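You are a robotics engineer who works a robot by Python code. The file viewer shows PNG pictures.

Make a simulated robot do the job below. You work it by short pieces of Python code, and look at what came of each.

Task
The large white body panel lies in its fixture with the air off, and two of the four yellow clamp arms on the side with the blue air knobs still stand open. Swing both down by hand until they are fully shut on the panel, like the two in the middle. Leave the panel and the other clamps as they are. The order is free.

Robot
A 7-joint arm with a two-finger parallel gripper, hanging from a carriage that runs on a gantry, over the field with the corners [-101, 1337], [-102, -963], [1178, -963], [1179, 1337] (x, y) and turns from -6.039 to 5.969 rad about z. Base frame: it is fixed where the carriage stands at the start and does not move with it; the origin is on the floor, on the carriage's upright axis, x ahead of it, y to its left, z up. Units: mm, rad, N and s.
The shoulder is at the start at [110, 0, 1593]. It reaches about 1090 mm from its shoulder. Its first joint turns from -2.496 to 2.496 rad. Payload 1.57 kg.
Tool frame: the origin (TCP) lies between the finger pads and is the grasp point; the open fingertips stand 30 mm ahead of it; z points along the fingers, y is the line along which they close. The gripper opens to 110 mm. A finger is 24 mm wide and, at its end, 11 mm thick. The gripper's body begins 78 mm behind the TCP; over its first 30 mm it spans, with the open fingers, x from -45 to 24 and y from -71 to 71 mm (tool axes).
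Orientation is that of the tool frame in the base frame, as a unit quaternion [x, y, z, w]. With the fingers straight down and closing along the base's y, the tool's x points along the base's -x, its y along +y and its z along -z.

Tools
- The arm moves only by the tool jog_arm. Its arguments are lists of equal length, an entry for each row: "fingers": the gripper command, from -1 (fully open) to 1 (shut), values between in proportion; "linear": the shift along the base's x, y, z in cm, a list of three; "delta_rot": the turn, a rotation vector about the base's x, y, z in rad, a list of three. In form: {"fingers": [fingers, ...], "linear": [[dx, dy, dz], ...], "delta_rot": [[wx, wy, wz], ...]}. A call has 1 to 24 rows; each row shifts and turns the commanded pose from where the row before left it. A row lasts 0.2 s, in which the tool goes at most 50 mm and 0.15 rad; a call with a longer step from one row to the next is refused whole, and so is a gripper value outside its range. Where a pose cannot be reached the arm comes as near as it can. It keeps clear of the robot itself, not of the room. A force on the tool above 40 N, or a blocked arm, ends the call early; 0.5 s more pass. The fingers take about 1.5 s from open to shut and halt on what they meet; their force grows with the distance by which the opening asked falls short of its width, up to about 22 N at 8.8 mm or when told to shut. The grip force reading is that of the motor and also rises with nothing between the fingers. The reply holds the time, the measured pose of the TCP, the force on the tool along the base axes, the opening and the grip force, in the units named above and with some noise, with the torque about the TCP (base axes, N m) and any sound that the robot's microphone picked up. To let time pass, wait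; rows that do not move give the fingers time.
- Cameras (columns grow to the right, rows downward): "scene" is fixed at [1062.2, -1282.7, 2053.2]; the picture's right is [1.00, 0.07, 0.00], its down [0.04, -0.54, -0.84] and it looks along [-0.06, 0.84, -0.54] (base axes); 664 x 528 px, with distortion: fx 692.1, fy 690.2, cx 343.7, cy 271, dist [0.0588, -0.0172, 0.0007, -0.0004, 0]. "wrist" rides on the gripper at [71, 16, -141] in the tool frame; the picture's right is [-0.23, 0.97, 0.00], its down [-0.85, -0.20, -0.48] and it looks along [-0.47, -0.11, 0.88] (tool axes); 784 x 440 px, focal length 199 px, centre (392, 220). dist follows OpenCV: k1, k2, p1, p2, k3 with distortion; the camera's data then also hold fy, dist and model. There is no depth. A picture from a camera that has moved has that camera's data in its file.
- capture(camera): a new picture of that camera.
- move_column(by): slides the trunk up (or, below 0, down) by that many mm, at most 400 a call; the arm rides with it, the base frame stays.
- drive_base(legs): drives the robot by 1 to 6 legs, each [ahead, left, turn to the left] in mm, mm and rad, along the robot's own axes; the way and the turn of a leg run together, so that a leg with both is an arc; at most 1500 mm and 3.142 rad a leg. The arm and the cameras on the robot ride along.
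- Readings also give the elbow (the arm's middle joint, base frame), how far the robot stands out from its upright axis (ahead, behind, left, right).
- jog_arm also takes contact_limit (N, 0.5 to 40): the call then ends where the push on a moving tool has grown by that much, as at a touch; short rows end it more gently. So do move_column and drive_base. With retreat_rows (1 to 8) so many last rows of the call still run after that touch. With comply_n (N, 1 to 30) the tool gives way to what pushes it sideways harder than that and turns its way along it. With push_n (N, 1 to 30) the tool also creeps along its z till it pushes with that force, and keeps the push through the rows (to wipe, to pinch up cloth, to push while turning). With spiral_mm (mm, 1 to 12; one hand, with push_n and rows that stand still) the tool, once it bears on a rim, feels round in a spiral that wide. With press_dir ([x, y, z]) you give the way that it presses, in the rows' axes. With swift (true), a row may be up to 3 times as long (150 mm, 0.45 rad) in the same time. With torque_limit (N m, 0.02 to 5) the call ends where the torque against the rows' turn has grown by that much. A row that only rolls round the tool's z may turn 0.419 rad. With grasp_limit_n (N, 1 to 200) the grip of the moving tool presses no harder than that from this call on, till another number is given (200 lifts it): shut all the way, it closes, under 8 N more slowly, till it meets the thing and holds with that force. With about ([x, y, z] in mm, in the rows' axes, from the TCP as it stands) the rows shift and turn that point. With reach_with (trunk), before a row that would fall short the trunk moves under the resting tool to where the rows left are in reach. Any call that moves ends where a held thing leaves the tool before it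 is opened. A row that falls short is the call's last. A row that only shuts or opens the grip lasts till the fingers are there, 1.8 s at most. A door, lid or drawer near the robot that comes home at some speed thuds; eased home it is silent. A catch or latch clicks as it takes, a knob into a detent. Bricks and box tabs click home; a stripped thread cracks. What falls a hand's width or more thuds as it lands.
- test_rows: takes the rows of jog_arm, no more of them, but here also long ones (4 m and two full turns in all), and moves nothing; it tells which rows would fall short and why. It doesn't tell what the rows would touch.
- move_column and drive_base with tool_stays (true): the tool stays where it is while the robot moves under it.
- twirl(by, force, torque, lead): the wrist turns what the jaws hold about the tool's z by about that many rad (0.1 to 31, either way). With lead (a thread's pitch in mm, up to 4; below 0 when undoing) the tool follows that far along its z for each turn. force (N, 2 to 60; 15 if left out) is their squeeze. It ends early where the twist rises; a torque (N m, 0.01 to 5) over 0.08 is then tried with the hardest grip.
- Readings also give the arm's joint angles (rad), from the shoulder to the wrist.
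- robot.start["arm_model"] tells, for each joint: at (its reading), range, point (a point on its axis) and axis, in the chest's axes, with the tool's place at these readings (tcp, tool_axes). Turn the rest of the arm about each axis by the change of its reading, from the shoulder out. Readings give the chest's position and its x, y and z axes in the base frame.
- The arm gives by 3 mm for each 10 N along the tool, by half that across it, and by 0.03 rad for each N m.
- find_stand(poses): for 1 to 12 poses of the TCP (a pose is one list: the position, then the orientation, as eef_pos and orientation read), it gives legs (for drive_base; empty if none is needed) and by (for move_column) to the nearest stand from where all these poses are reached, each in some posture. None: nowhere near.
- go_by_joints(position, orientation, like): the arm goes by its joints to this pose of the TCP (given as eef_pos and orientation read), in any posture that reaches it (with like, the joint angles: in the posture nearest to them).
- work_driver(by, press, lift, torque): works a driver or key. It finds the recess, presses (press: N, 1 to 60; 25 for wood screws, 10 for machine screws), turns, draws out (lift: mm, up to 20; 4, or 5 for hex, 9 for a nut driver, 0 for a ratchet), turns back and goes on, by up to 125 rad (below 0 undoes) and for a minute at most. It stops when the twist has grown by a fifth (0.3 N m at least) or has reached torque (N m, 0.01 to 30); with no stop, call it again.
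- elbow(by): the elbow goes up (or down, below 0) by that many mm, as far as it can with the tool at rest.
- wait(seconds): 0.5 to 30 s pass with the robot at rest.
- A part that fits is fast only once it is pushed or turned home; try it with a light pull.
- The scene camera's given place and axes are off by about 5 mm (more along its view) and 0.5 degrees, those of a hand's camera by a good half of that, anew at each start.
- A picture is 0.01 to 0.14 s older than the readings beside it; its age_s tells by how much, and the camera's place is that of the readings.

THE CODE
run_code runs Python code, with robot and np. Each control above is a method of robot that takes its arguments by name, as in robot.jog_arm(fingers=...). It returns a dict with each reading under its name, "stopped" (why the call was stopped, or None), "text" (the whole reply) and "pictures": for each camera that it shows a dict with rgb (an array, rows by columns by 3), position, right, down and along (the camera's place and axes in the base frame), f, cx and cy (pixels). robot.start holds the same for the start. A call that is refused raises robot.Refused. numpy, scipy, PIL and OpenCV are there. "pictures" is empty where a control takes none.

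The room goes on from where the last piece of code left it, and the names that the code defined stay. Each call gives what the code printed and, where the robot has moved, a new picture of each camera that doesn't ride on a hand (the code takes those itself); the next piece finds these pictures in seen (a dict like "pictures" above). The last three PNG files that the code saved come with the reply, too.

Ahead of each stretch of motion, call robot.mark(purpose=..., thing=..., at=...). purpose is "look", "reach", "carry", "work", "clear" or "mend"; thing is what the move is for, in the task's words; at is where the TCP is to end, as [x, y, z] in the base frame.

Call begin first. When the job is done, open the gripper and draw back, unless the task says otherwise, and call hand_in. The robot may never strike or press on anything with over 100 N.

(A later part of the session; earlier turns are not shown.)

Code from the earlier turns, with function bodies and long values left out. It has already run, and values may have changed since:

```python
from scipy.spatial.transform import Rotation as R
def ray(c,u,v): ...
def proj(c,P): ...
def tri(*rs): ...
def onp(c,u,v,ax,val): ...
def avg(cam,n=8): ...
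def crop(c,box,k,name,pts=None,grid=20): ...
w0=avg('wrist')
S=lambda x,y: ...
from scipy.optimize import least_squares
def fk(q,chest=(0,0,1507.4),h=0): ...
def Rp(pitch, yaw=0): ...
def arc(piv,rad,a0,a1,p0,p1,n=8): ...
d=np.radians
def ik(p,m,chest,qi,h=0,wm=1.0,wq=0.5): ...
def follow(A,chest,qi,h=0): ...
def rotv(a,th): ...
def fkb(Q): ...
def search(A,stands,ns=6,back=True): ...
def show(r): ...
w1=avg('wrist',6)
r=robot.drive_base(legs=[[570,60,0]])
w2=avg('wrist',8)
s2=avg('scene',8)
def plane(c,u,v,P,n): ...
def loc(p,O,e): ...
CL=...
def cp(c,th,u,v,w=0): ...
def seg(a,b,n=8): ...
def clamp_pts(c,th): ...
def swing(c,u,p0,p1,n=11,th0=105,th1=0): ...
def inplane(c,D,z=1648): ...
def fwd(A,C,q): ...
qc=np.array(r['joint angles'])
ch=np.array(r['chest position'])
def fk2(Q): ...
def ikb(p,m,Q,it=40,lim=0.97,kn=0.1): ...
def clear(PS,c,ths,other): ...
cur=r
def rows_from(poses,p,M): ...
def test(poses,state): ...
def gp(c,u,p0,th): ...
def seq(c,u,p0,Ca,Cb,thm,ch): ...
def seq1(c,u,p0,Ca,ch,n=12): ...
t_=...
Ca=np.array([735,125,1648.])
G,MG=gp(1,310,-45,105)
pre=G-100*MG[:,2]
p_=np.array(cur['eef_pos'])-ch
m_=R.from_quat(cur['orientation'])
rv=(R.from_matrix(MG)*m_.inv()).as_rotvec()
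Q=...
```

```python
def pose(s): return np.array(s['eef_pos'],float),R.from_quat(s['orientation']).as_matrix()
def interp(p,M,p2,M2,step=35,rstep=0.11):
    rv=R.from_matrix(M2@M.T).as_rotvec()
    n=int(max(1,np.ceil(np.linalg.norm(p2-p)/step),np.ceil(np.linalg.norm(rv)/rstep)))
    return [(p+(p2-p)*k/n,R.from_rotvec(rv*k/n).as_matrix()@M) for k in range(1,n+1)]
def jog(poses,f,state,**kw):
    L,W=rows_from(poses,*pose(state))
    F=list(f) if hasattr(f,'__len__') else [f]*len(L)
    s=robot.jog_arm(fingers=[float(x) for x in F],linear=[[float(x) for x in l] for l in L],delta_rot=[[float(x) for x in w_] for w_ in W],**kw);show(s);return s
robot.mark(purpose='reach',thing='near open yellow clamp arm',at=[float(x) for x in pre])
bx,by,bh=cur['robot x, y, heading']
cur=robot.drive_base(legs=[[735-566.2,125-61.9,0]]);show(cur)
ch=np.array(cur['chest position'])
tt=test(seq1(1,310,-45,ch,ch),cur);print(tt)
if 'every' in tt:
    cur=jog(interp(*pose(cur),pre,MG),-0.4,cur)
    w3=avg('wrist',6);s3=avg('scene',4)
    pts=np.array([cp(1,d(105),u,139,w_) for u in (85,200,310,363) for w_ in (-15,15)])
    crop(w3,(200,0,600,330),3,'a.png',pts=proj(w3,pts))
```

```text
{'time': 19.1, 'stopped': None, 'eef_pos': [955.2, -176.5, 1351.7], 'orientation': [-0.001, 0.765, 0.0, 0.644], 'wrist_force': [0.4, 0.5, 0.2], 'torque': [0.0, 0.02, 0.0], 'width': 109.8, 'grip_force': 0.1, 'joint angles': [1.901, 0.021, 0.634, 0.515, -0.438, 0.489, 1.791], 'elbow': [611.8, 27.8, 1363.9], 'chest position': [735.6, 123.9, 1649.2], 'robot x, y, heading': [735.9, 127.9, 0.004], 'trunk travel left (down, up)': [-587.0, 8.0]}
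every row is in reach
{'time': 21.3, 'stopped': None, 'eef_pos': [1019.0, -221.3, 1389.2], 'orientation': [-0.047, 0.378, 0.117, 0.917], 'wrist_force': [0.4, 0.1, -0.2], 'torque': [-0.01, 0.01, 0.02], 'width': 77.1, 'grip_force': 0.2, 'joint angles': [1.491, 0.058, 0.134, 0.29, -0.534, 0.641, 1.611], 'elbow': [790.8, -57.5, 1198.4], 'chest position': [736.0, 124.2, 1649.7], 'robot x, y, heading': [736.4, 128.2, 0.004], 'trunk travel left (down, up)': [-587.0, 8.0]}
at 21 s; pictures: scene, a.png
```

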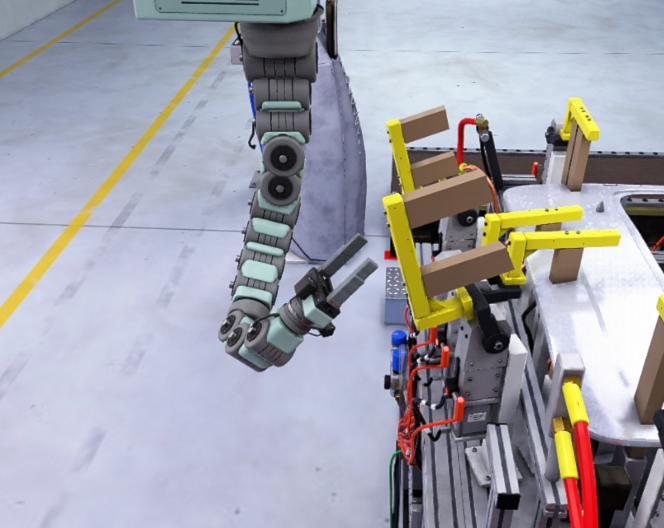

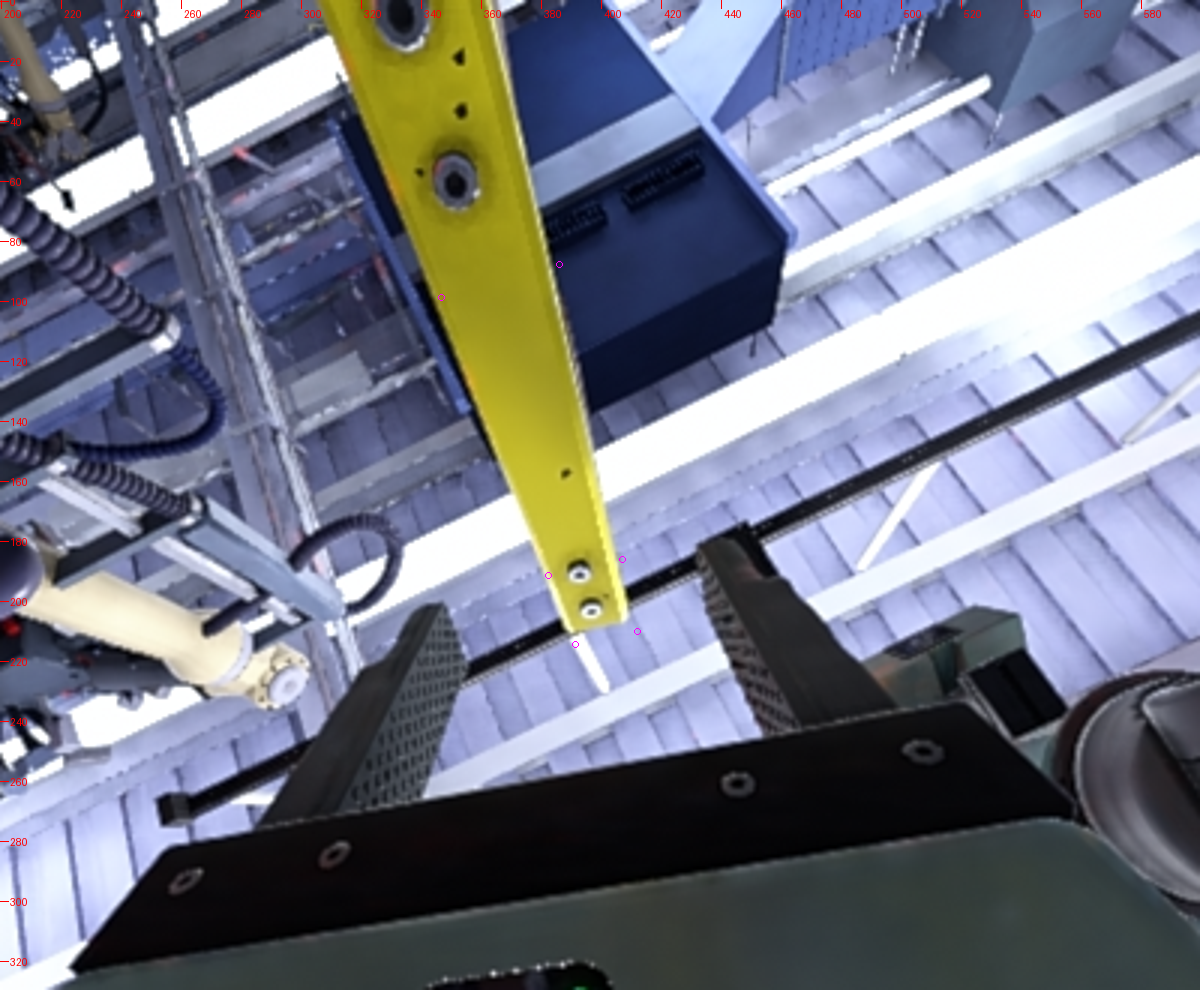

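```python
p,M=pose(cur)
tips=np.array([p+M@np.array([x,y,30]) for x in (-12,12) for y in (-38.5,38.5)])
print(proj(w3,tips).round(1))
def arml(c,P,th=105):
    k=CL[c];e=np.array([np.cos(k['yaw']),np.sin(k['yaw']),0]);n=np.array([-e[1],e[0],0]);q=P-k['piv'];s,z=q@e,q[2];th=d(th)
    return np.array([s*np.cos(th)+z*np.sin(th),-s*np.sin(th)+z*np.cos(th),q@n]).round(1)
for n,a,b,s_ in [('b1',(421.5,229.5),(396.5,202.3),(384.5,212)),('b2',(420,218),(392.7,190),(388,224)),('b3',(412,159.5),(351.5,60.5),(403.5,283.5)),('b4',(410.5,148),(334,5),None)]:
    P,e=tri(ray(w2,*a),ray(w3,*b));print(n,P,e,arml(1,P))
    if s_: P,e=tri(ray(s2,*s_),ray(w3,*b));print('   sc',P,e,arml(1,P))
crop(w3,(310,150,480,250),8,'a.png',pts=proj(w3,tips),grid=10)
p,M=pose(cur);crop(s3,(290,220,400,340),8,'b.png',pts=proj(s3,tips),grid=10)
```

```text
[[357.9 221.6]
 [436.  205.4]
 [349.9 199.6]
 [432.6 181.3]]
b1 [1067.6 -211.5 1483.2] [0.0, 0.0] [339.4 137.6  -2.9]
   sc [1064.4 -210.8 1485.2] [3.7, 3.7] [342.1 139.9  -1.5]
b2 [1073.5 -209.7 1457. ] [0.1, 0.1] [312.5 138.4  -2.7]
   sc [1071.2 -208.9 1460.2] [3.6, 3.6] [316.1 139.6  -1.3]
b3 [1106.6 -201.4 1327.9] [0.0, 0.0] [178.9 138.9  -3. ]
   sc [1102.9 -200.3 1328.5] [2.9, 2.9] [180.4 141.9  -1. ]
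b4 [1112.2 -199.8 1303.2] [0.0, 0.0] [153.6 139.7  -2.9]
at 21 s; pictures: a.png, b.png
```

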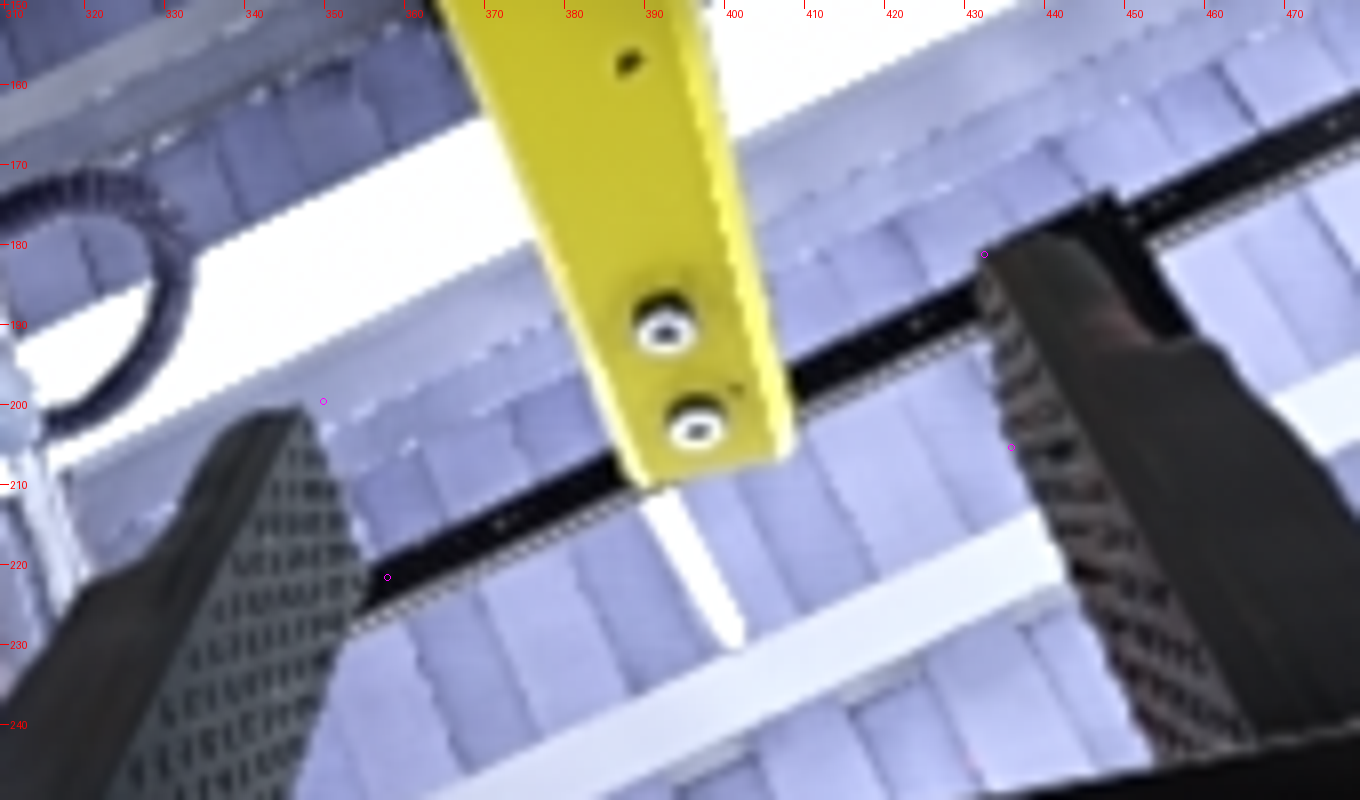

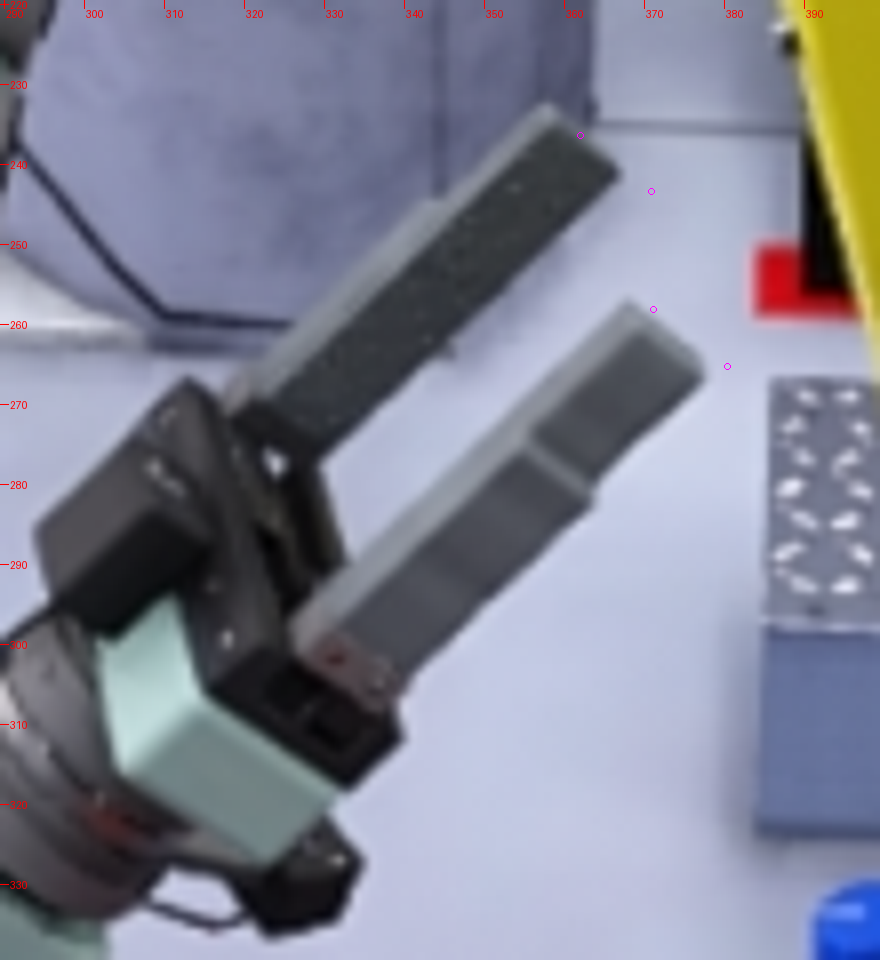

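```python
def cS(c,x):
    c=dict(c);Rr=R.from_rotvec(x[3:6]).as_matrix();c['position']=c['position']+x[:3]
    for k in('right','down','along'):c[k]=Rr@c[k]
    return c
def cW(c,x):
    c=dict(c);B=np.stack([c['right'],c['down'],c['along']],1);B2=B@R.from_rotvec(x[3:6]).as_matrix();c['position']=c['position']+B@x[:3]
    c['right'],c['down'],c['along']=B2.T;return c
cams=dict(s=s2,w0=w0,w1=w1,w2=w2,w3=w3)
obs={'b1':dict(s=(384.7,212),w2=(421.5,229.5),w3=(396.5,203)),'b2':dict(s=(388,224),w2=(420,218),w3=(392.7,190.7)),'b3':dict(s=(403.5,283.5),w2=(412,159.5),w3=(351.5,61)),
'h-':dict(s=(465.7,335.5),w2=(407,104.6)),'h+':dict(s=(461.3,327.5),w2=(416.7,101.6)),'plug':dict(s=(460,399),w2=(380.5,48),w1=(403,99.5)),
'blk1':dict(s=(479,168.5),w2=(437.5,223.5)),'blk2':dict(s=(498,240.5),w2=(431.5,174.5)),
'4b1':dict(s=(387.5,131.5),w2=(736,122.7),w1=(551.5,136)),'4b2':dict(s=(389.7,140.5),w2=(735.5,108),w1=(551,130.3)),'4b3':dict(s=(398,176),w2=(734,48),w1=(549,105.5)),'4b4':dict(s=(400,185),w2=(733.7,33),w1=(548.7,100)),
'4k1':dict(s=(444.7,109),w2=(653,150)),'4k2':dict(s=(448.7,128),w2=(650.5,128.7)),'4k3':dict(s=(459,174),w2=(645.3,77.5)),'piv4':dict(s=(469,219),w2=(626,29.5)),
'4h-':dict(w2=(665,12),w1=(534.5,84.3)),'4h+':dict(w2=(681.5,6.5),w1=(541,82.3)),
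'c2h':dict(s=(508.5,242.5),w2=(496.5,109.3),w1=(463,125.3)),'plug2':dict(s=(445.5,347.5),w1=(450,69))}
fs=[(357.5,234.5),None,(367,241),None];
known=[('s',tips[1],(359,234.5)),('s',tips[3],(367,241)),('s',tips[0],(368,256.8)),('s',tips[2],(377,264.5)),('w3',tips[0],(355.5,222.5)),('w3',tips[2],(347.3,200.2)),('w3',tips[3],(431.3,182))]
names=list(obs);X0=np.array([tri(*[ray(cams[k],*v) for k,v in obs[n].items()])[0] for n in names])
def cc(x): return {k:(cS(c,x[:6]) if k=='s' else cW(c,x[6:12])) for k,c in cams.items()}
def res(x):
    c=cc(x);X=x[12:].reshape(-1,3);o=[]
    for n,P in zip(names,X):
        for k,v in obs[n].items(): o+=list((proj(c[k],P)[0]-v)/0.7)
    for k,P,v in known: o+=list((proj(c[k],P)[0]-v)/0.8)
    return np.r_[o,x[:3]/5,x[3:6]/d(.5),x[6:9]/3,x[9:12]/d(.3)]
so=least_squares(res,np.r_[np.zeros(12),X0.ravel()],x_scale='jac');xs=so.x;print(xs[:12].round(4),np.sqrt(np.mean(so.fun**2)))
X=dict(zip(names,xs[12:].reshape(-1,3)))
for n in names: print(n,X[n].round(1),arml(4 if '4'==n[0] or n=='piv4' else 1,X[n]))
cam=cc(xs)
```

```text
[ 1.3098e+00  3.3684e+00 -1.5957e+00 -2.8000e-03  2.8000e-03 -5.7000e-03
  1.9349e+00 -3.6560e-01  4.4850e-01  1.8000e-03 -5.0000e-04 -1.4000e-03] 0.403199598236732
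b1 [1066.8 -209.9 1482.6] [338.9 138.2  -1.2]
b2 [1073.3 -208.  1457.4] [312.8 138.2  -1. ]
b3 [1105.9 -199.9 1328. ] [179.2 139.2  -1.4]
h- [1235.9 -180.  1193.7] [ 15.5  47.6 -14.8]
h+ [1229.2 -154.6 1193.9] [15.7 47.6 11.4]
plug [1232.9 -219.  1060. ] [-110.3   94.5  -51.8]
blk1 [1229.5 -151.2 1541.3] [351.1 -43.5  14.6]
blk2 [1280.9 -140.8 1392. ] [193.3 -55.4  11.8]
4b1 [1069.1  394.4 1392.4] [290.8 144.9   4.6]
4b2 [1075.8  396.2 1367.1] [264.6 144.8   4.7]
4b3 [1101.8  402.3 1264.8] [158.9 145.5   4.6]
4b4 [1107.6  403.1 1239.8] [133.2 146.3   4. ]
4k1 [1210.8  417.9 1445.2] [304.7  -7.1  -5.6]
4k2 [1225.7  420.3 1393.3] [250.8  -8.2  -6.8]
4k3 [1262.5  425.9 1266. ] [118.2 -11.  -10. ]
piv4 [1299.   401.4 1142.7] [ -8.6  -7.9 -42.2]
4h- [1237.4  422.  1145.4] [ 8.2 44.6 -7.9]
4h+ [1232.8  449.3 1144.8] [ 7.1 42.9 19.8]
c2h [1350.8   98.2 1248.2] [  21.3 -141.7  225.4]
plug2 [1224.2   29.4  991.7] [-190.3   59.8  190.7]
at 21 s; pictures: none, as the robot has not moved
```

```python
n1=np.array([-np.sin(d(14.5)),np.cos(d(14.5)),0])
print(plane(cam['s'],497.7,345.5,X['b1']-47*n1,n1)+47*n1)
CL[1].update(piv=np.array([1285,-153.5,1190.5]),yaw=d(14.5));CL[4].update(piv=np.array([1287.6,448,1142.7]),yaw=d(14.0))
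for n in names: print(n,arml(4 if '4'==n[0] or n=='piv4' else 1,X[n]),end='; ')
print()
for n,uv in [('tip back',(386,206)),('tip front',(402.5,201)),('root back',(415.5,319)),('root front',(430,313))]:
    print(n,arml(1,plane(cam['s'],*uv,CL[1]['piv']-14*n1,n1)))
for n,uv in [('4tip back',(388.5,126)),('4tip front',(400,123)),('4low back',(403.5,192)),('4low front',(414.5,187))]:
    print(n,arml(4,plane(cam['s'],*uv,CL[4]['piv']-14*n1,n1)))
```

```text
[1285.24650265 -153.35913872 1186.86186152]
b1 [3.404e+02 1.421e+02 1.000e-01]; b2 [3.144e+02 1.421e+02 2.000e-01]; b3 [ 1.807e+02  1.431e+02 -1.000e-01]; h- [ 17.1  51.5 -13.3]; h+ [17.3 51.5 12.9]; plug [-108.8   98.4  -50.3]; blk1 [352.6 -39.5  16.1]; blk2 [194.8 -51.4  13.4]; 4b1 [299.4 152.6   0.8]; 4b2 [273.2 152.5   0.9]; 4b3 [167.5 153.3   0.6]; 4b4 [141.8 154.   -0. ]; 4k1 [313.3   0.8 -10.6]; 4k2 [259.4  -0.4 -11.9]; 4k3 [126.8  -3.2 -15.4]; piv4 [  0.1   0.2 -47.9]; 4h- [ 16.8  52.5 -13.1]; 4h+ [15.7 50.5 14.5]; c2h [  22.9 -137.3  227.2]; plug2 [-188.6   64.1  192.2]; 
tip back [359.3 138.3 -14. ]
tip front [358.3 108.8 -14. ]
root back [ 99.8 139.5 -14. ]
root front [102.4 109.6 -14. ]
4tip back [320.1 148.8 -16. ]
4tip front [317.9 119.  -15.7]
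4low back [126.4 151.6 -15.6]
4low front [130.1 119.9 -15.3]
at 21 s; pictures: none, as the robot has not moved
```

```python
CL[1].update(piv=np.array([1285,-153.5,1189.]),v=124.5);CL[4].update(v=135.)
G,MG=gp(1,310,-45,105)
robot.mark(purpose='reach',thing='near open yellow clamp arm',at=[float(x) for x in G])
ps_=interp(*pose(cur),G,MG,step=22)
cur=jog(ps_,-0.3,cur)
if not cur['stopped']:
    cur=robot.jog_arm(fingers=[1],linear=[[0,0,0]],delta_rot=[[0,0,0]]);show(cur)
    w4=avg('wrist',2);crop(w4,(150,0,650,330),2,'a.png')
    print(G,test([gp(1,310,-45,th) for th in np.linspace(105,-3,13)[1:]],cur))
```

```text
{'time': 22.7, 'stopped': None, 'eef_pos': [1090.5, -204.2, 1453.9], 'orientation': [-0.05, 0.379, 0.118, 0.916], 'wrist_force': [-0.4, 0.3, 0.1], 'torque': [0.01, 0.0, -0.03], 'width': 72.1, 'grip_force': 0.1, 'joint angles': [1.382, 0.037, 0.099, 0.382, -0.581, 0.524, 1.674], 'elbow': [833.8, -52.7, 1210.3], 'chest position': [736.7, 124.1, 1650.1], 'robot x, y, heading': [736.4, 128.2, 0.004], 'trunk travel left (down, up)': [-587.0, 8.0]}
{'time': 23.8, 'stopped': None, 'eef_pos': [1090.8, -204.3, 1454.3], 'orientation': [-0.049, 0.379, 0.118, 0.916], 'wrist_force': [-0.7, 2.2, 0.1], 'torque': [0.02, 0.02, -0.03], 'width': 29.9, 'grip_force': 21.7, 'joint angles': [1.384, 0.037, 0.101, 0.384, -0.579, 0.524, 1.676], 'elbow': [833.1, -50.2, 1211.5], 'chest position': [736.6, 124.2, 1650.1], 'robot x, y, heading': [736.4, 128.2, 0.004], 'trunk travel left (down, up)': [-587.0, 8.0]}
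[1090.8944634  -203.69910499 1456.21403503] every row is in reach
at 24 s; pictures: scene, a.png
```

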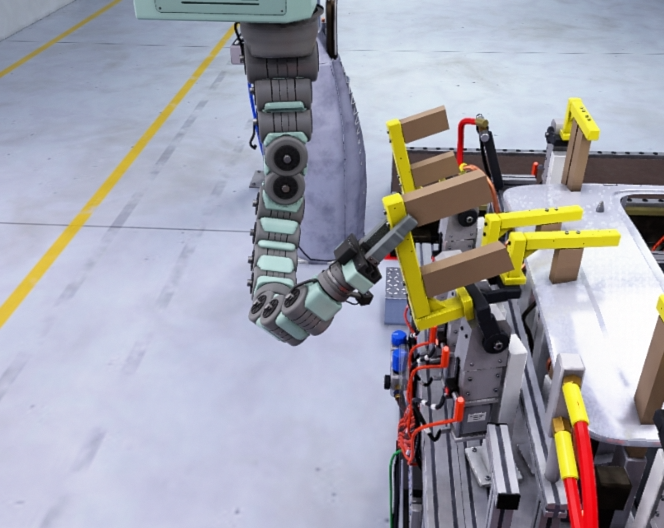

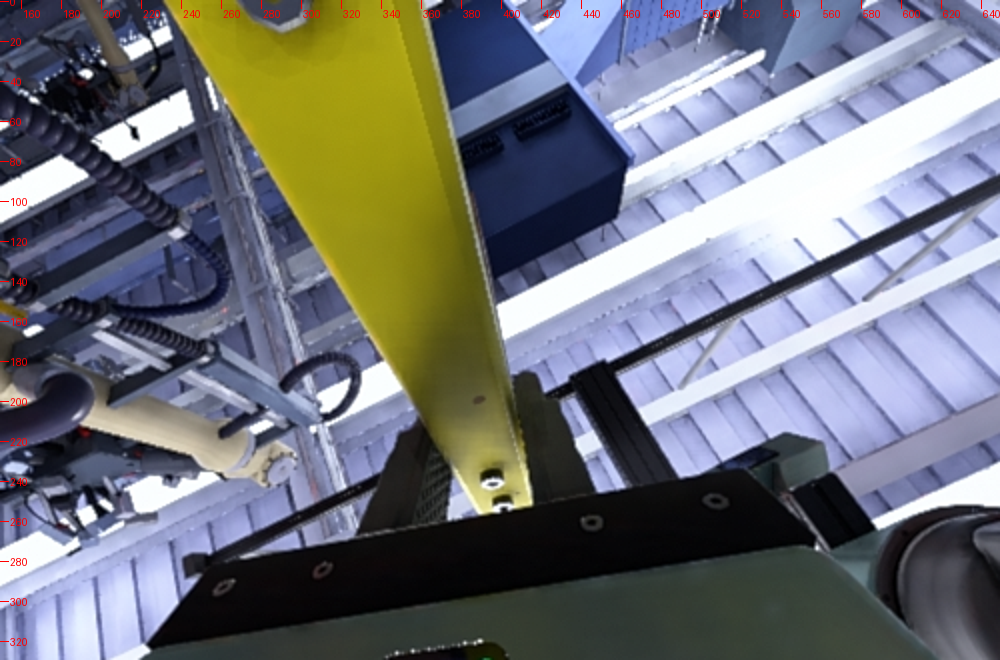

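```python
def rot_about(c,p,M,ang):
    k=CL[c];n=np.array([-np.sin(k['yaw']),np.cos(k['yaw']),0]);Rr=R.from_rotvec(n*ang).as_matrix()
    return k['piv']+Rr@(p-k['piv']),Rr@M
def swing_rows(c,g,ths,f=1,**kw):
    # ths: bar angles in degrees, the first is the one commanded now
    ps=[rot_about(c,*g,d(105-t)) for t in ths]
    L,W=rows_from(ps[1:],*ps[0])
    s=robot.jog_arm(fingers=[f]*len(L),linear=[[float(x) for x in l] for l in L],delta_rot=[[float(x) for x in l] for l in W],**kw);show(s);rep(c,g,s);
    if 'sound' in s['text']: print([l for l in s['text'].split('\n') if 'sound' in l])
    return s
def rep(c,g,s):
    k=CL[c];e=np.array([np.cos(k['yaw']),np.sin(k['yaw']),0]);n=np.array([-e[1],e[0],0])
    p,M=pose(s);q=p-k['piv'];q0_=g[0]-k['piv']
    a=np.arctan2(q[2],q@e);a0=np.arctan2(q0_[2],q0_@e);er=np.cos(a)*e+np.sin(a)*np.array([0,0,1]);et=np.cross(n,er);F=np.array(s['wrist_force'])
    print('theta %.1f  dr %.1f dw %.1f | F tang(closing+) %.1f rad %.1f lat %.1f | Tn %.2f'%(105+np.degrees(a-a0),np.hypot(q[2],q@e)-np.hypot(q0_[2],q0_@e),(q-q0_)@n,F@et,F@er,F@n,np.array(s['torque'])@n))
g1=pose(cur)
robot.mark(purpose='work',thing='near open yellow clamp arm',at=[float(x) for x in rot_about(1,*g1,d(105))[0]])
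cur=swing_rows(1,g1,[105,104,102.5,100.5,98,95,92,89,86,83,81,80]);print(cur['text'])
```

```text
{'time': 26.5, 'stopped': None, 'eef_pos': [1213.2, -172.1, 1511.3], 'orientation': [-0.072, 0.574, 0.103, 0.809], 'wrist_force': [-12.8, -3.1, -5.2], 'torque': [-0.1, 0.29, 0.03], 'width': 29.9, 'grip_force': 22.3, 'joint angles': [1.157, 0.07, 0.346, 0.508, -0.695, 0.326, 2.016], 'elbow': [818.0, -123.0, 1305.8], 'chest position': [736.0, 124.1, 1649.4], 'robot x, y, heading': [737.6, 123.5, -0.002], 'trunk travel left (down, up)': [-587.0, 8.0]}
theta 80.8  dr -2.0 dw 0.5 | F tang(closing+) -14.0 rad -2.1 lat 0.2 | Tn 0.31
time: 26.5
eef_pos: [1213.2, -172.1, 1511.3]
orientation: [-0.072, 0.574, 0.103, 0.809]
wrist_force: [-12.8, -3.1, -5.2]
torque: [-0.1, 0.29, 0.03]
width: 29.9
grip_force: 22.3
joint angles: [1.157, 0.07, 0.346, 0.508, -0.695, 0.326, 2.016]
elbow: [818.0, -123.0, 1305.8]
joints allow a turn about the tool's z of: [1.396, -5.236]
trunk travel left (down, up): [-587.0, 8.0]
robot x, y, heading: [737.6, 123.5, -0.002]
stands out: [514.0, 141.0, 100.0, 413.0]
chest position: [736.0, 124.1, 1649.4]
chest axes: [[1.0, 0.0017, -0.0013], [-0.0017, 1.0, -0.0001], [0.0013, 0.0002, 1.0]]
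at 26 s; pictures: scene
```

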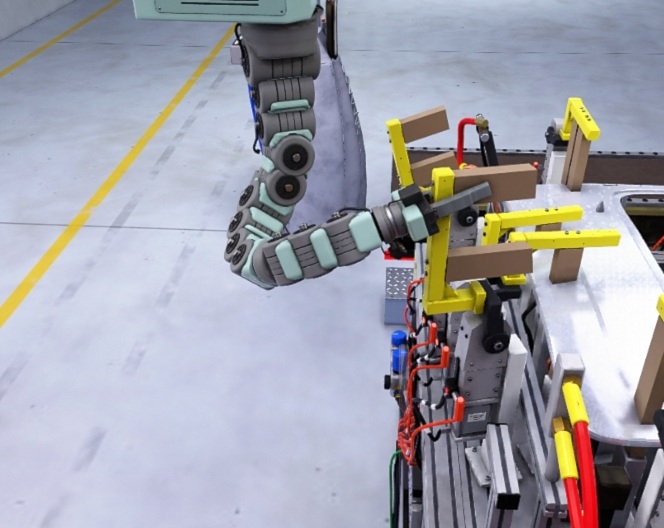

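```python
s4=cS(avg('scene',6),xs[:6]);w4=cW(avg('wrist',3),xs[6:12])
crop(s4,(360,150,550,340),6,'a.png');crop(w4,(0,0,784,440),2,'b.png',grid=40)
```

```text
at 26 s; pictures: a.png, b.png
```

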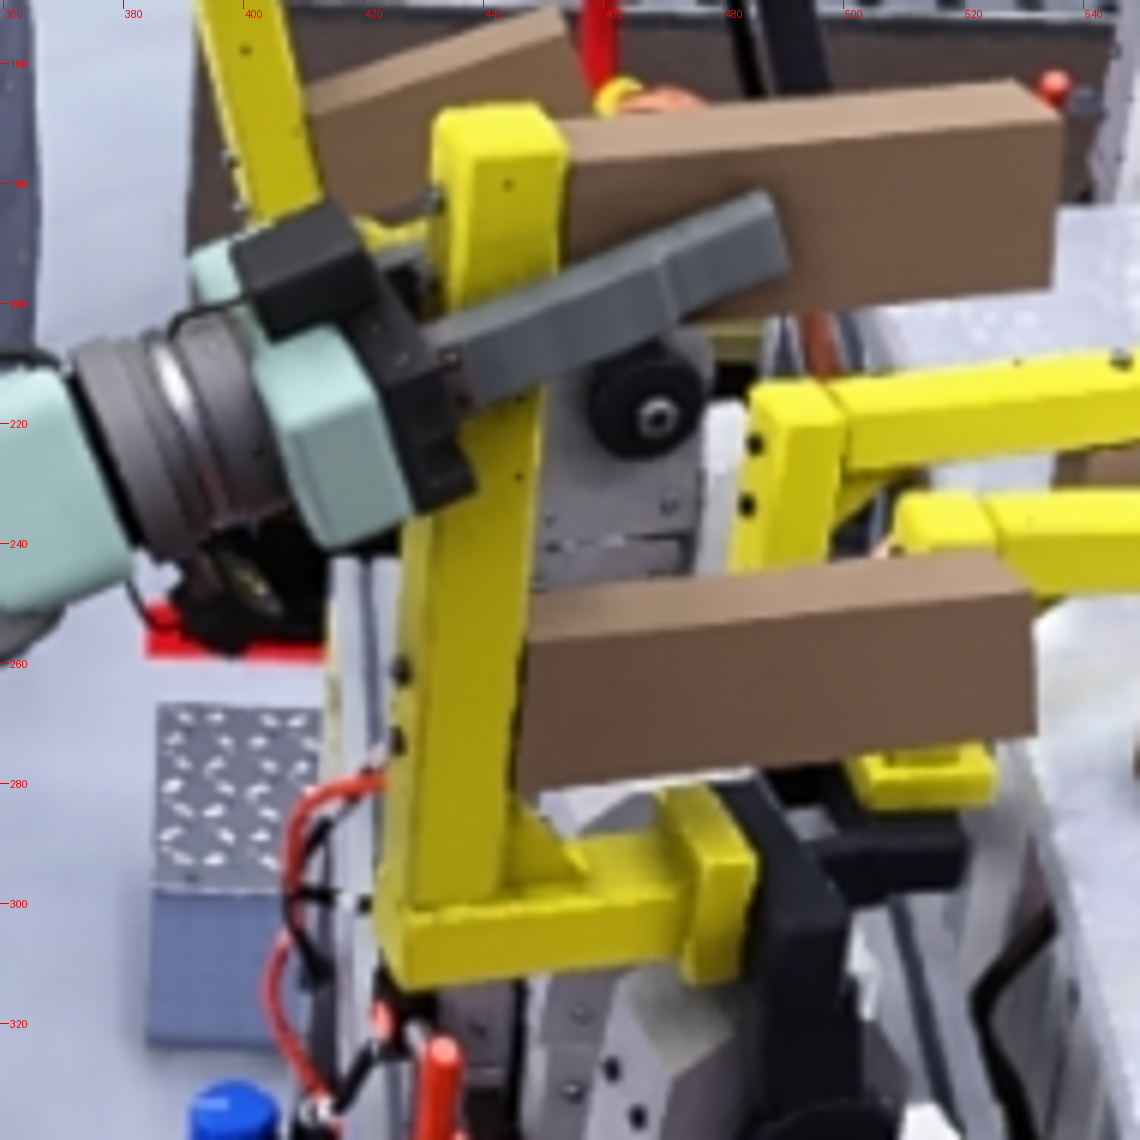

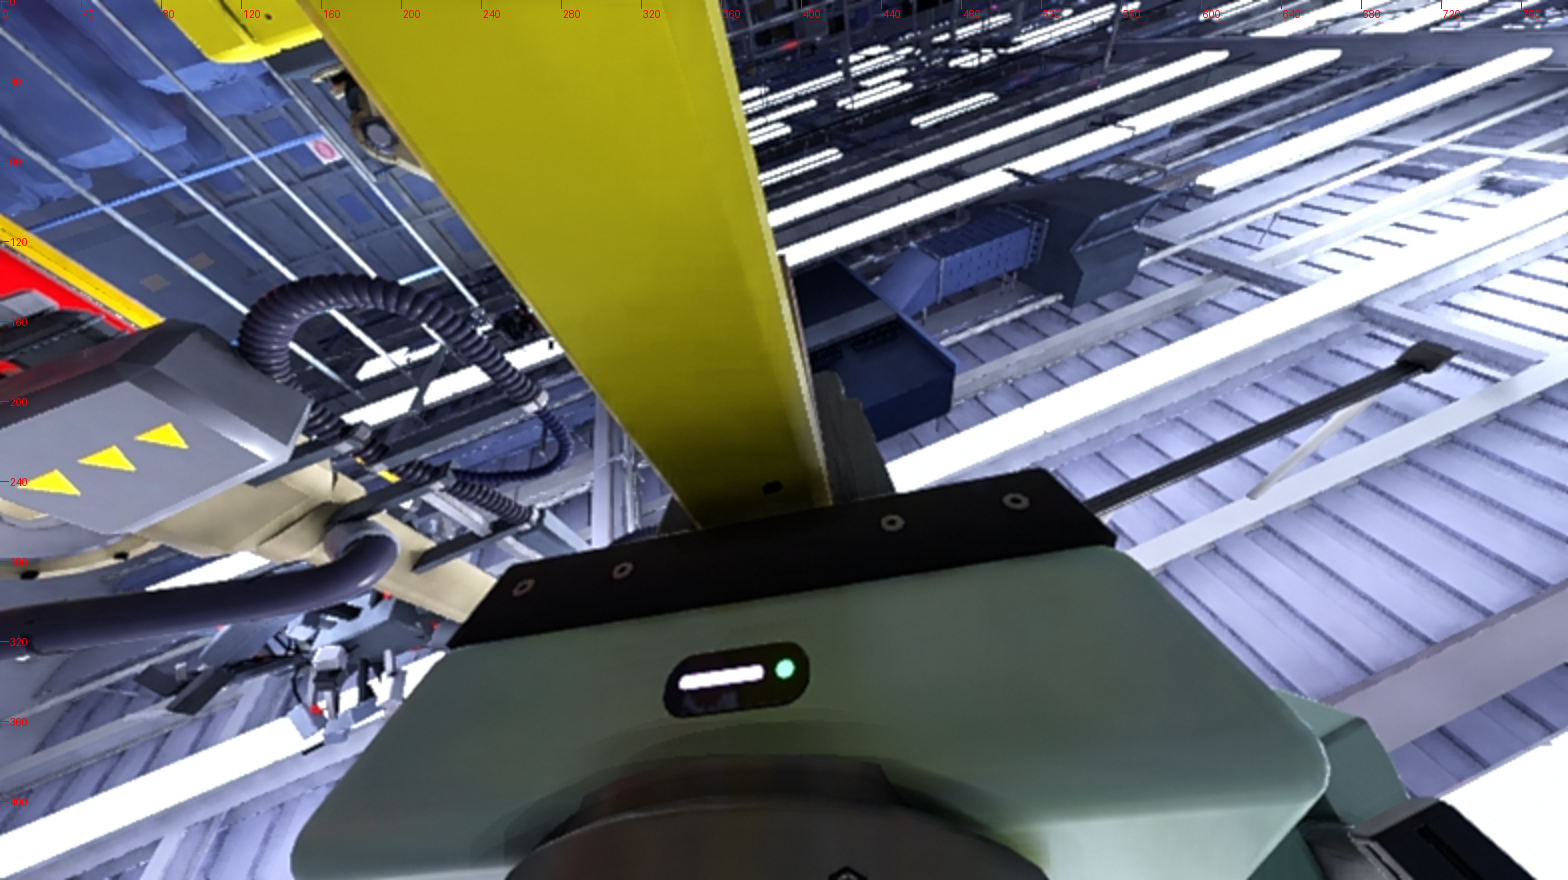

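```python
def nrm(c): y=CL[c]['yaw'];return np.array([-np.sin(y),np.cos(y),0])
def ang_from(c,cam_,uv,w_,uv0):
    P=plane(cam_,*uv,CL[c]['piv']+w_*nrm(c),nrm(c));a=arml(c,P,0)
    return np.degrees(np.arctan2(a[1],a[0])-np.arctan2(uv0[1],uv0[0])).round(2),np.hypot(a[0],a[1]).round(1),np.hypot(*uv0).round(1)
n1=nrm(1)
ref={k:arml(1,plane(cam['s'],*uv,CL[1]['piv']+w_*n1,n1))[:2] for k,uv,w_ in (('b1top',(485.3,175),-12.5),('b1bot',(492.5,201),-12.5),('spot',(394.3,207.7),-15))}
print(ref)
print(ang_from(1,s4,(536.5,169.5),-12.5,ref['b1top']),ang_from(1,s4,(534.7,197),-12.5,ref['b1bot']),ang_from(1,s4,(444,180),-15,ref['spot']))
p,M=pose(cur)
print('palm edge',arml(1,p+M@[24,0,-78],90),'tcp',arml(1,p,90),'cam',arml(1,p+M@[71,16,-141],90))
print(test([rot_about(1,p,M,d(a)) for a in np.linspace(0,93,13)[1:]],cur))
```

```text
{'b1top': array([355.4, -40.6]), 'b1bot': array([300.3, -45.8]), 'spot': array([352.9, 125. ])}
(np.float64(90.13), np.float64(357.6), np.float64(357.7)) (np.float64(90.17), np.float64(305.2), np.float64(303.8)) (np.float64(90.3), np.float64(374.8), np.float64(374.4))
palm edge [2.739e+02 1.399e+02 1.000e-01] tcp [322.3  74.2  -0. ] cam [208.7 183.8  16.3]
would fall short: row 12 (row 12: joint 5 at its end (1 is at the shoulder); short by 32.0 mm and 0.105 rad; no clear posture reaches the last pose from here; it does with the tool turned by [-0.244, -0.07, -0.07] rad about the base axes; with reach_with the robot looks for a place from which the rows are in reach)
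at 26 s; pictures: scene
```

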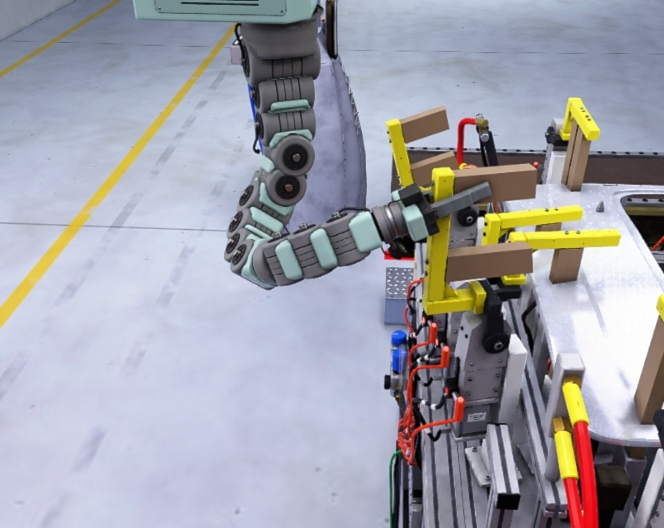

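```python
EDGE=np.array([24,0,-78.])
def hp(c,th,u,rel):
    # hand pose with the palm's edge on the bar's back at u; rel: angle between tool z and the bar
    M=Rp(d(rel-th),CL[c]['yaw']);return cp(c,d(th),u,CL[c]['v']+15)-M@EDGE,M
print(hp(1,90.2,274,70)[0],p,R.from_matrix(hp(1,90.2,274,70)[1]@M.T).as_rotvec())
for rel in (70,66,63):
  for u in (274,260):
    ths=np.linspace(90,-3,17)[1:]
    print(rel,u,test([hp(1,t,274+(u-274)*(90-t)/93,70+(rel-70)*(90-t)/93) for t in ths],cur)[:110])
for sh in ((40,0),(60,30),(40,40),(80,0),(80,40)):
    o=np.array([*sh,0]);ths=np.linspace(90,-3,17)[1:];sq=[]
    for t in ths:
        a,b=hp(1,t,274,70)
        if t>25: sq.append((a,b));last=(a,b)
        else:
            if last: sq.append((last[0]-o,last[1]));last=None
            sq.append((a-o,b))
    print(sh,test(sq,cur)[:110])
```

```text
[1211.86584686 -172.41377802 1511.96847689] [1213.2 -172.1 1511.3] [ 0.00223244 -0.01564784  0.00102652]
70 274 would fall short: row 16 (row 16: joint 5 at its end (1 is at the shoulder); short by 31.0 mm and 0.087 rad; n
70 260 would fall short: row 16 (row 16: joint 5 at its end (1 is at the shoulder); short by 20.0 mm and 0.07 rad; no
66 274 would fall short: row 16 (row 16: joint 5 at its end (1 is at the shoulder); short by 15.0 mm and 0.052 rad; n
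66 260 would fall short: row 16 (row 16: joint 5 at its end (1 is at the shoulder); short by 4.0 mm and 0.017 rad; an
63 274 would fall short: row 16 (row 16: joint 5 at its end (1 is at the shoulder); short by 3.0 mm and 0.0 rad; the 
63 260 every row is in reach
(40, 0) every row is in reach
(60, 30) every row is in reach
(40, 40) would fall short: row 17 (row 17: joint 5 at its end (1 is at the shoulder); short by 10.0 mm and 0.035 rad; a
(80, 0) every row is in reach
(80, 40) every row is in reach
at 26 s; pictures: scene
```

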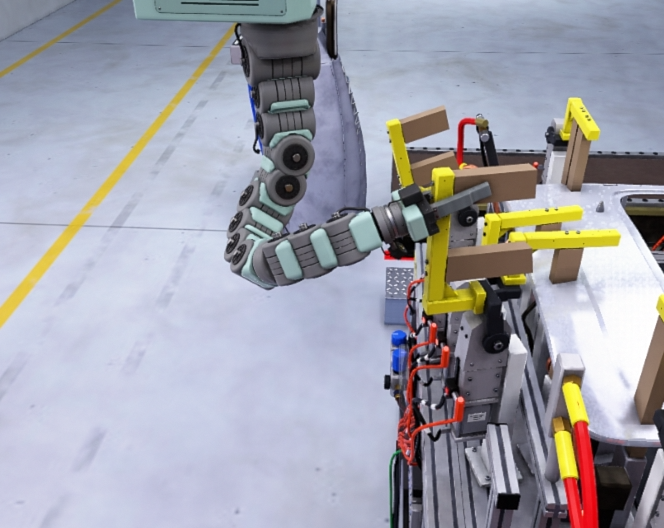

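```python
def go_arc(c,ths,u,rel,f=1,**kw):
    ps=[hp(c,t,u,rel) for t in ths];L,W=rows_from(ps[1:],*ps[0])
    s=robot.jog_arm(fingers=[f]*len(L),linear=[[float(x) for x in l] for l in L],delta_rot=[[float(x) for x in l] for l in W],**kw);show(s);rep2(c,s)
    print([l for l in s['text'].split('\n') if not any(l.startswith(k) for k in ('time','eef','orient','wrist_f','torque:','width','grip_f','joint','elbow','trunk','robot x','stands','chest'))])
    return s
def rep2(c,s):
    p,M=pose(s);a=arml(c,p+M@EDGE,0);r_=np.hypot(a[0],a[1]);vv=CL[c]['v']+15
    th=np.arctan2(a[1],a[0])-np.arcsin(vv/r_);n=nrm(c);q=p+M@EDGE-CL[c]['piv'];q-=n*(q@n);er=q/np.linalg.norm(q);et=np.cross(n,er);F=np.array(s['wrist_force'])
    Tq=(np.cross(p-CL[c]['piv'],F)/1000+np.array(s['torque']))@n
    print('theta by edge %.2f u %.1f w %.1f | F tang %.1f rad %.1f lat %.1f | hinge torque %.2f'%(np.degrees(th),np.sqrt(r_**2-vv**2),a[2],F@et,F@er,F@n,Tq))
robot.mark(purpose='work',thing='near open yellow clamp arm',at=[float(x) for x in hp(1,0,274,70)[0]])
cur=go_arc(1,[89.5,88]+list(np.linspace(85.5,28,19))+[26,25],274,70)
```

```text
{'time': 31.3, 'stopped': None, 'eef_pos': [1537.8, -86.9, 1396.9], 'orientation': [-0.119, 0.922, 0.047, 0.367], 'wrist_force': [-3.1, -1.0, 6.2], 'torque': [-0.13, 1.12, 0.02], 'width': 30.2, 'grip_force': 22.1, 'joint angles': [-0.044, 0.325, 0.513, 0.3, -2.019, 0.546, 2.677], 'elbow': [1171.0, -84.1, 1489.1], 'chest position': [735.6, 124.7, 1648.7], 'robot x, y, heading': [737.7, 123.5, -0.002], 'trunk travel left (down, up)': [-587.0, 8.0]}
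theta by edge 26.01 u 279.9 w 1.0 | F tang -6.4 rad 2.9 lat -0.2 | hinge torque -1.18
[]
at 31 s; pictures: scene
```

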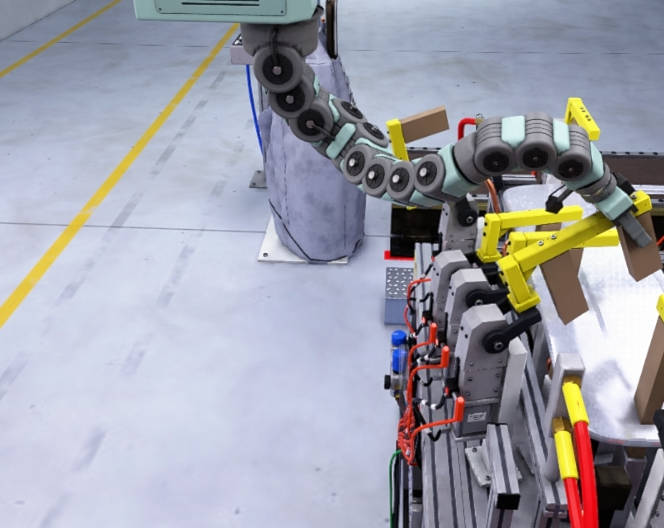

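```python
p,M=pose(cur)
for sh in ((0,0),(40,0),(60,0),(80,10)):
    o=np.array([*sh,0.]);sq=([(p-o,M)] if sh[0] else [])+[(lambda a:(a[0]-o,a[1]))(rot_about(1,p,M,d(a))) for a in (5,10,15,20,24,26,28,30)]
    print(sh,test(sq,cur)[:140])
s5=cS(avg('scene',4),xs[:6]);crop(s5,(470,160,664,380),6,'a.png',pts=proj(s5,np.array([cp(1,d(26),u,v,-12.5) for u,v in ((355.4,-40.6),(300.3,-45.8),(195,-55),(141,-65))])))
```

```text
(0, 0) would fall short: row 5, 6, 7, 8 (row 5: joint 5 at its end (1 is at the shoulder); short by 8.0 mm and 0.017 rad; no clear posture reaches 
(40, 0) would fall short: row 9 (row 9: joint 5 at its end (1 is at the shoulder); short by 12.0 mm and 0.035 rad; another posture of the arm reache
(60, 0) every row is in reach
(80, 10) every row is in reach
at 31 s; pictures: scene, a.png
```

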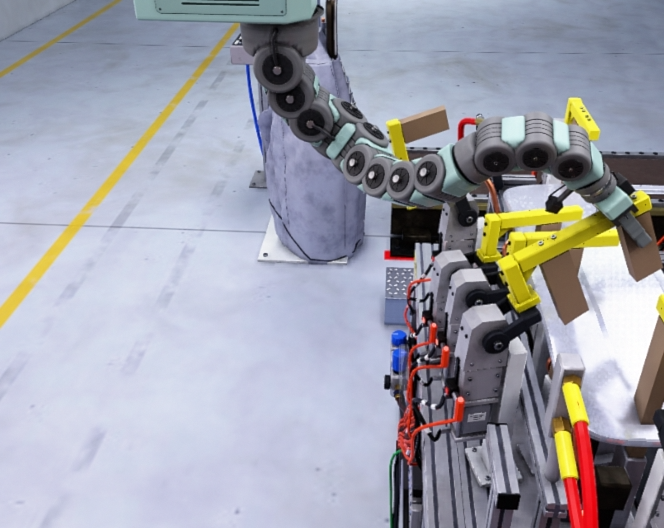

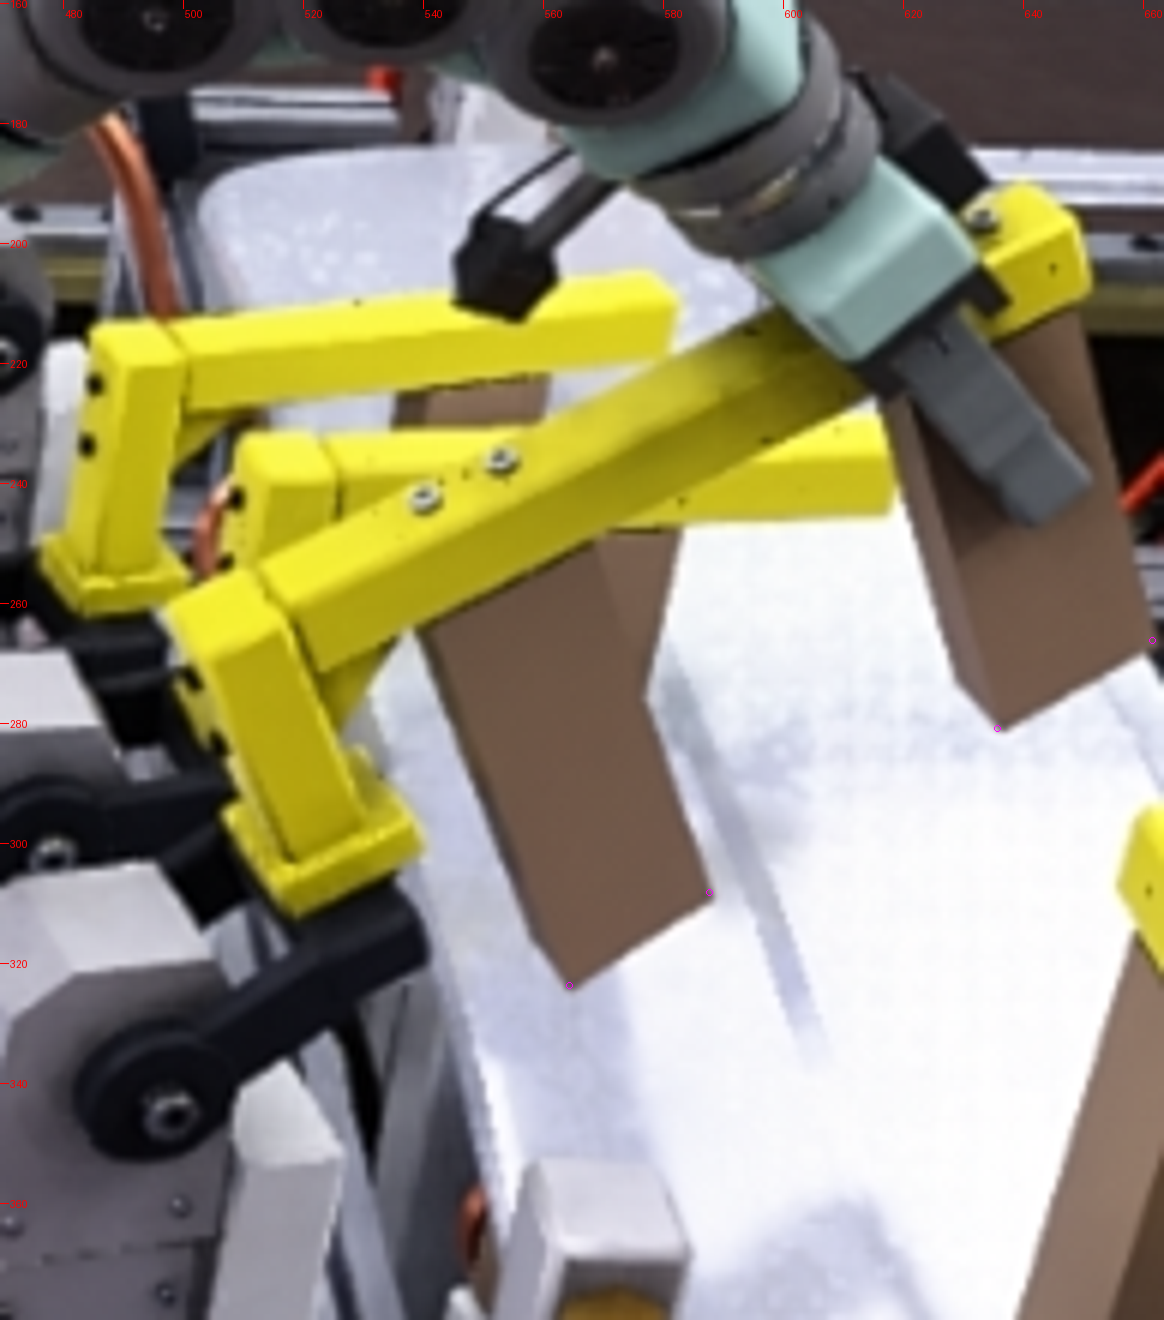

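```python
print('end clamp tip',tri(ray(cam['s'],659,296),ray(cam['w2'],401,161)))
pe,Me=hp(1,0,280,70);print(np.array([pe+Me@[x,y,z] for x,y,z in ((-45,-71,-78),(24,-71,-78),(0,-50,30))]).round())
cur=robot.drive_base(legs=[[75,0,0]],tool_stays=True);show(cur);rep2(1,cur)
p,M=pose(cur);tt=test([rot_about(1,p,M,d(a)) for a in (5,10,15,20,24,26,28,30)],cur);print(tt)
```

```text
end clamp tip (array([1556.6, -228.4, 1340.9]), [2.9, 2.9])
[[1637. -136. 1352.]
 [1574. -152. 1328.]
 [1626. -117. 1235.]]
{'time': 33.3, 'stopped': None, 'eef_pos': [1540.4, -87.2, 1397.5], 'orientation': [-0.117, 0.916, 0.049, 0.38], 'wrist_force': [0.7, 0.9, 2.4], 'torque': [0.07, 0.52, 0.17], 'width': 30.2, 'grip_force': 22.0, 'joint angles': [0.148, 0.255, 0.574, 0.4, -1.712, 0.531, 2.882], 'elbow': [1167.7, -128.9, 1475.8], 'chest position': [810.1, 124.1, 1647.7], 'robot x, y, heading': [811.7, 124.7, -0.0], 'trunk travel left (down, up)': [-586.0, 9.0]}
theta by edge 25.61 u 279.5 w 0.1 | F tang -0.8 rad 2.4 lat 0.7 | hinge torque 0.04
every row is in reach
at 33 s; pictures: scene
```

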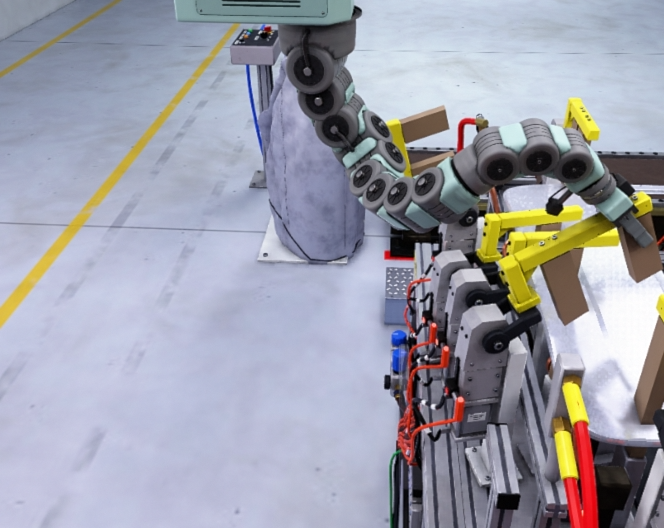

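```python
cur=go_arc(1,[25,23.5,21,18,15,12,9,6.5,4.5,3.5],279.5,68.5)
if not cur['stopped']:
    cur=go_arc(1,list(np.arange(3.5,-2.6,-0.5)),279.5,68.5,contact_limit=18)
s6=cS(avg('scene',4),xs[:6]);BL=((355.4,-40.6),(300.3,-45.8),(195,-55.5),(141,-65.5))
crop(s6,(470,190,664,400),6,'a.png',pts=proj(s6,np.array([cp(1,0,u,v,-12.5) for u,v in BL])))
```

```text
{'time': 35.6, 'stopped': None, 'eef_pos': [1596.3, -71.9, 1286.1], 'orientation': [-0.124, 0.973, 0.024, 0.195], 'wrist_force': [0.8, -0.4, 3.0], 'torque': [-0.24, 0.58, -0.22], 'width': 30.2, 'grip_force': 22.3, 'joint angles': [-0.204, 0.358, 0.466, 0.216, -2.438, 0.586, 2.543], 'elbow': [1296.8, -21.5, 1483.5], 'chest position': [810.7, 124.0, 1649.8], 'robot x, y, heading': [811.8, 124.6, -0.0], 'trunk travel left (down, up)': [-586.0, 9.0]}
theta by edge 4.23 u 280.6 w 1.2 | F tang -2.2 rad 2.1 lat -0.6 | hinge torque -0.28
[]
{'time': 37.1, 'stopped': "stopped in row 5: the force on the tool changed by as much as was asked; the commanded pose now lies on the row's line, as far along as the tool got", 'eef_pos': [1600.4, -70.6, 1269.9], 'orientation': [-0.125, 0.976, 0.023, 0.177], 'wrist_force': [11.0, -3.9, -14.7], 'torque': [-0.03, 0.23, -0.01], 'width': 30.2, 'grip_force': 22.1, 'joint angles': [-0.204, 0.374, 0.438, 0.192, -2.529, 0.576, 2.508], 'elbow': [1306.3, -14.8, 1482.7], 'chest position': [810.3, 124.1, 1649.9], 'robot x, y, heading': [811.7, 124.6, -0.0], 'trunk travel left (down, up)': [-588.0, 7.0]}
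theta by edge 1.24 u 279.3 w 1.2 | F tang 17.5 rad 1.7 lat -6.5 | hinge torque 5.81
["stopped in row 5: the force on the tool changed by as much as was asked; the commanded pose now lies on the row's line, as far along as the tool got"]
at 37 s; pictures: scene, a.png
```

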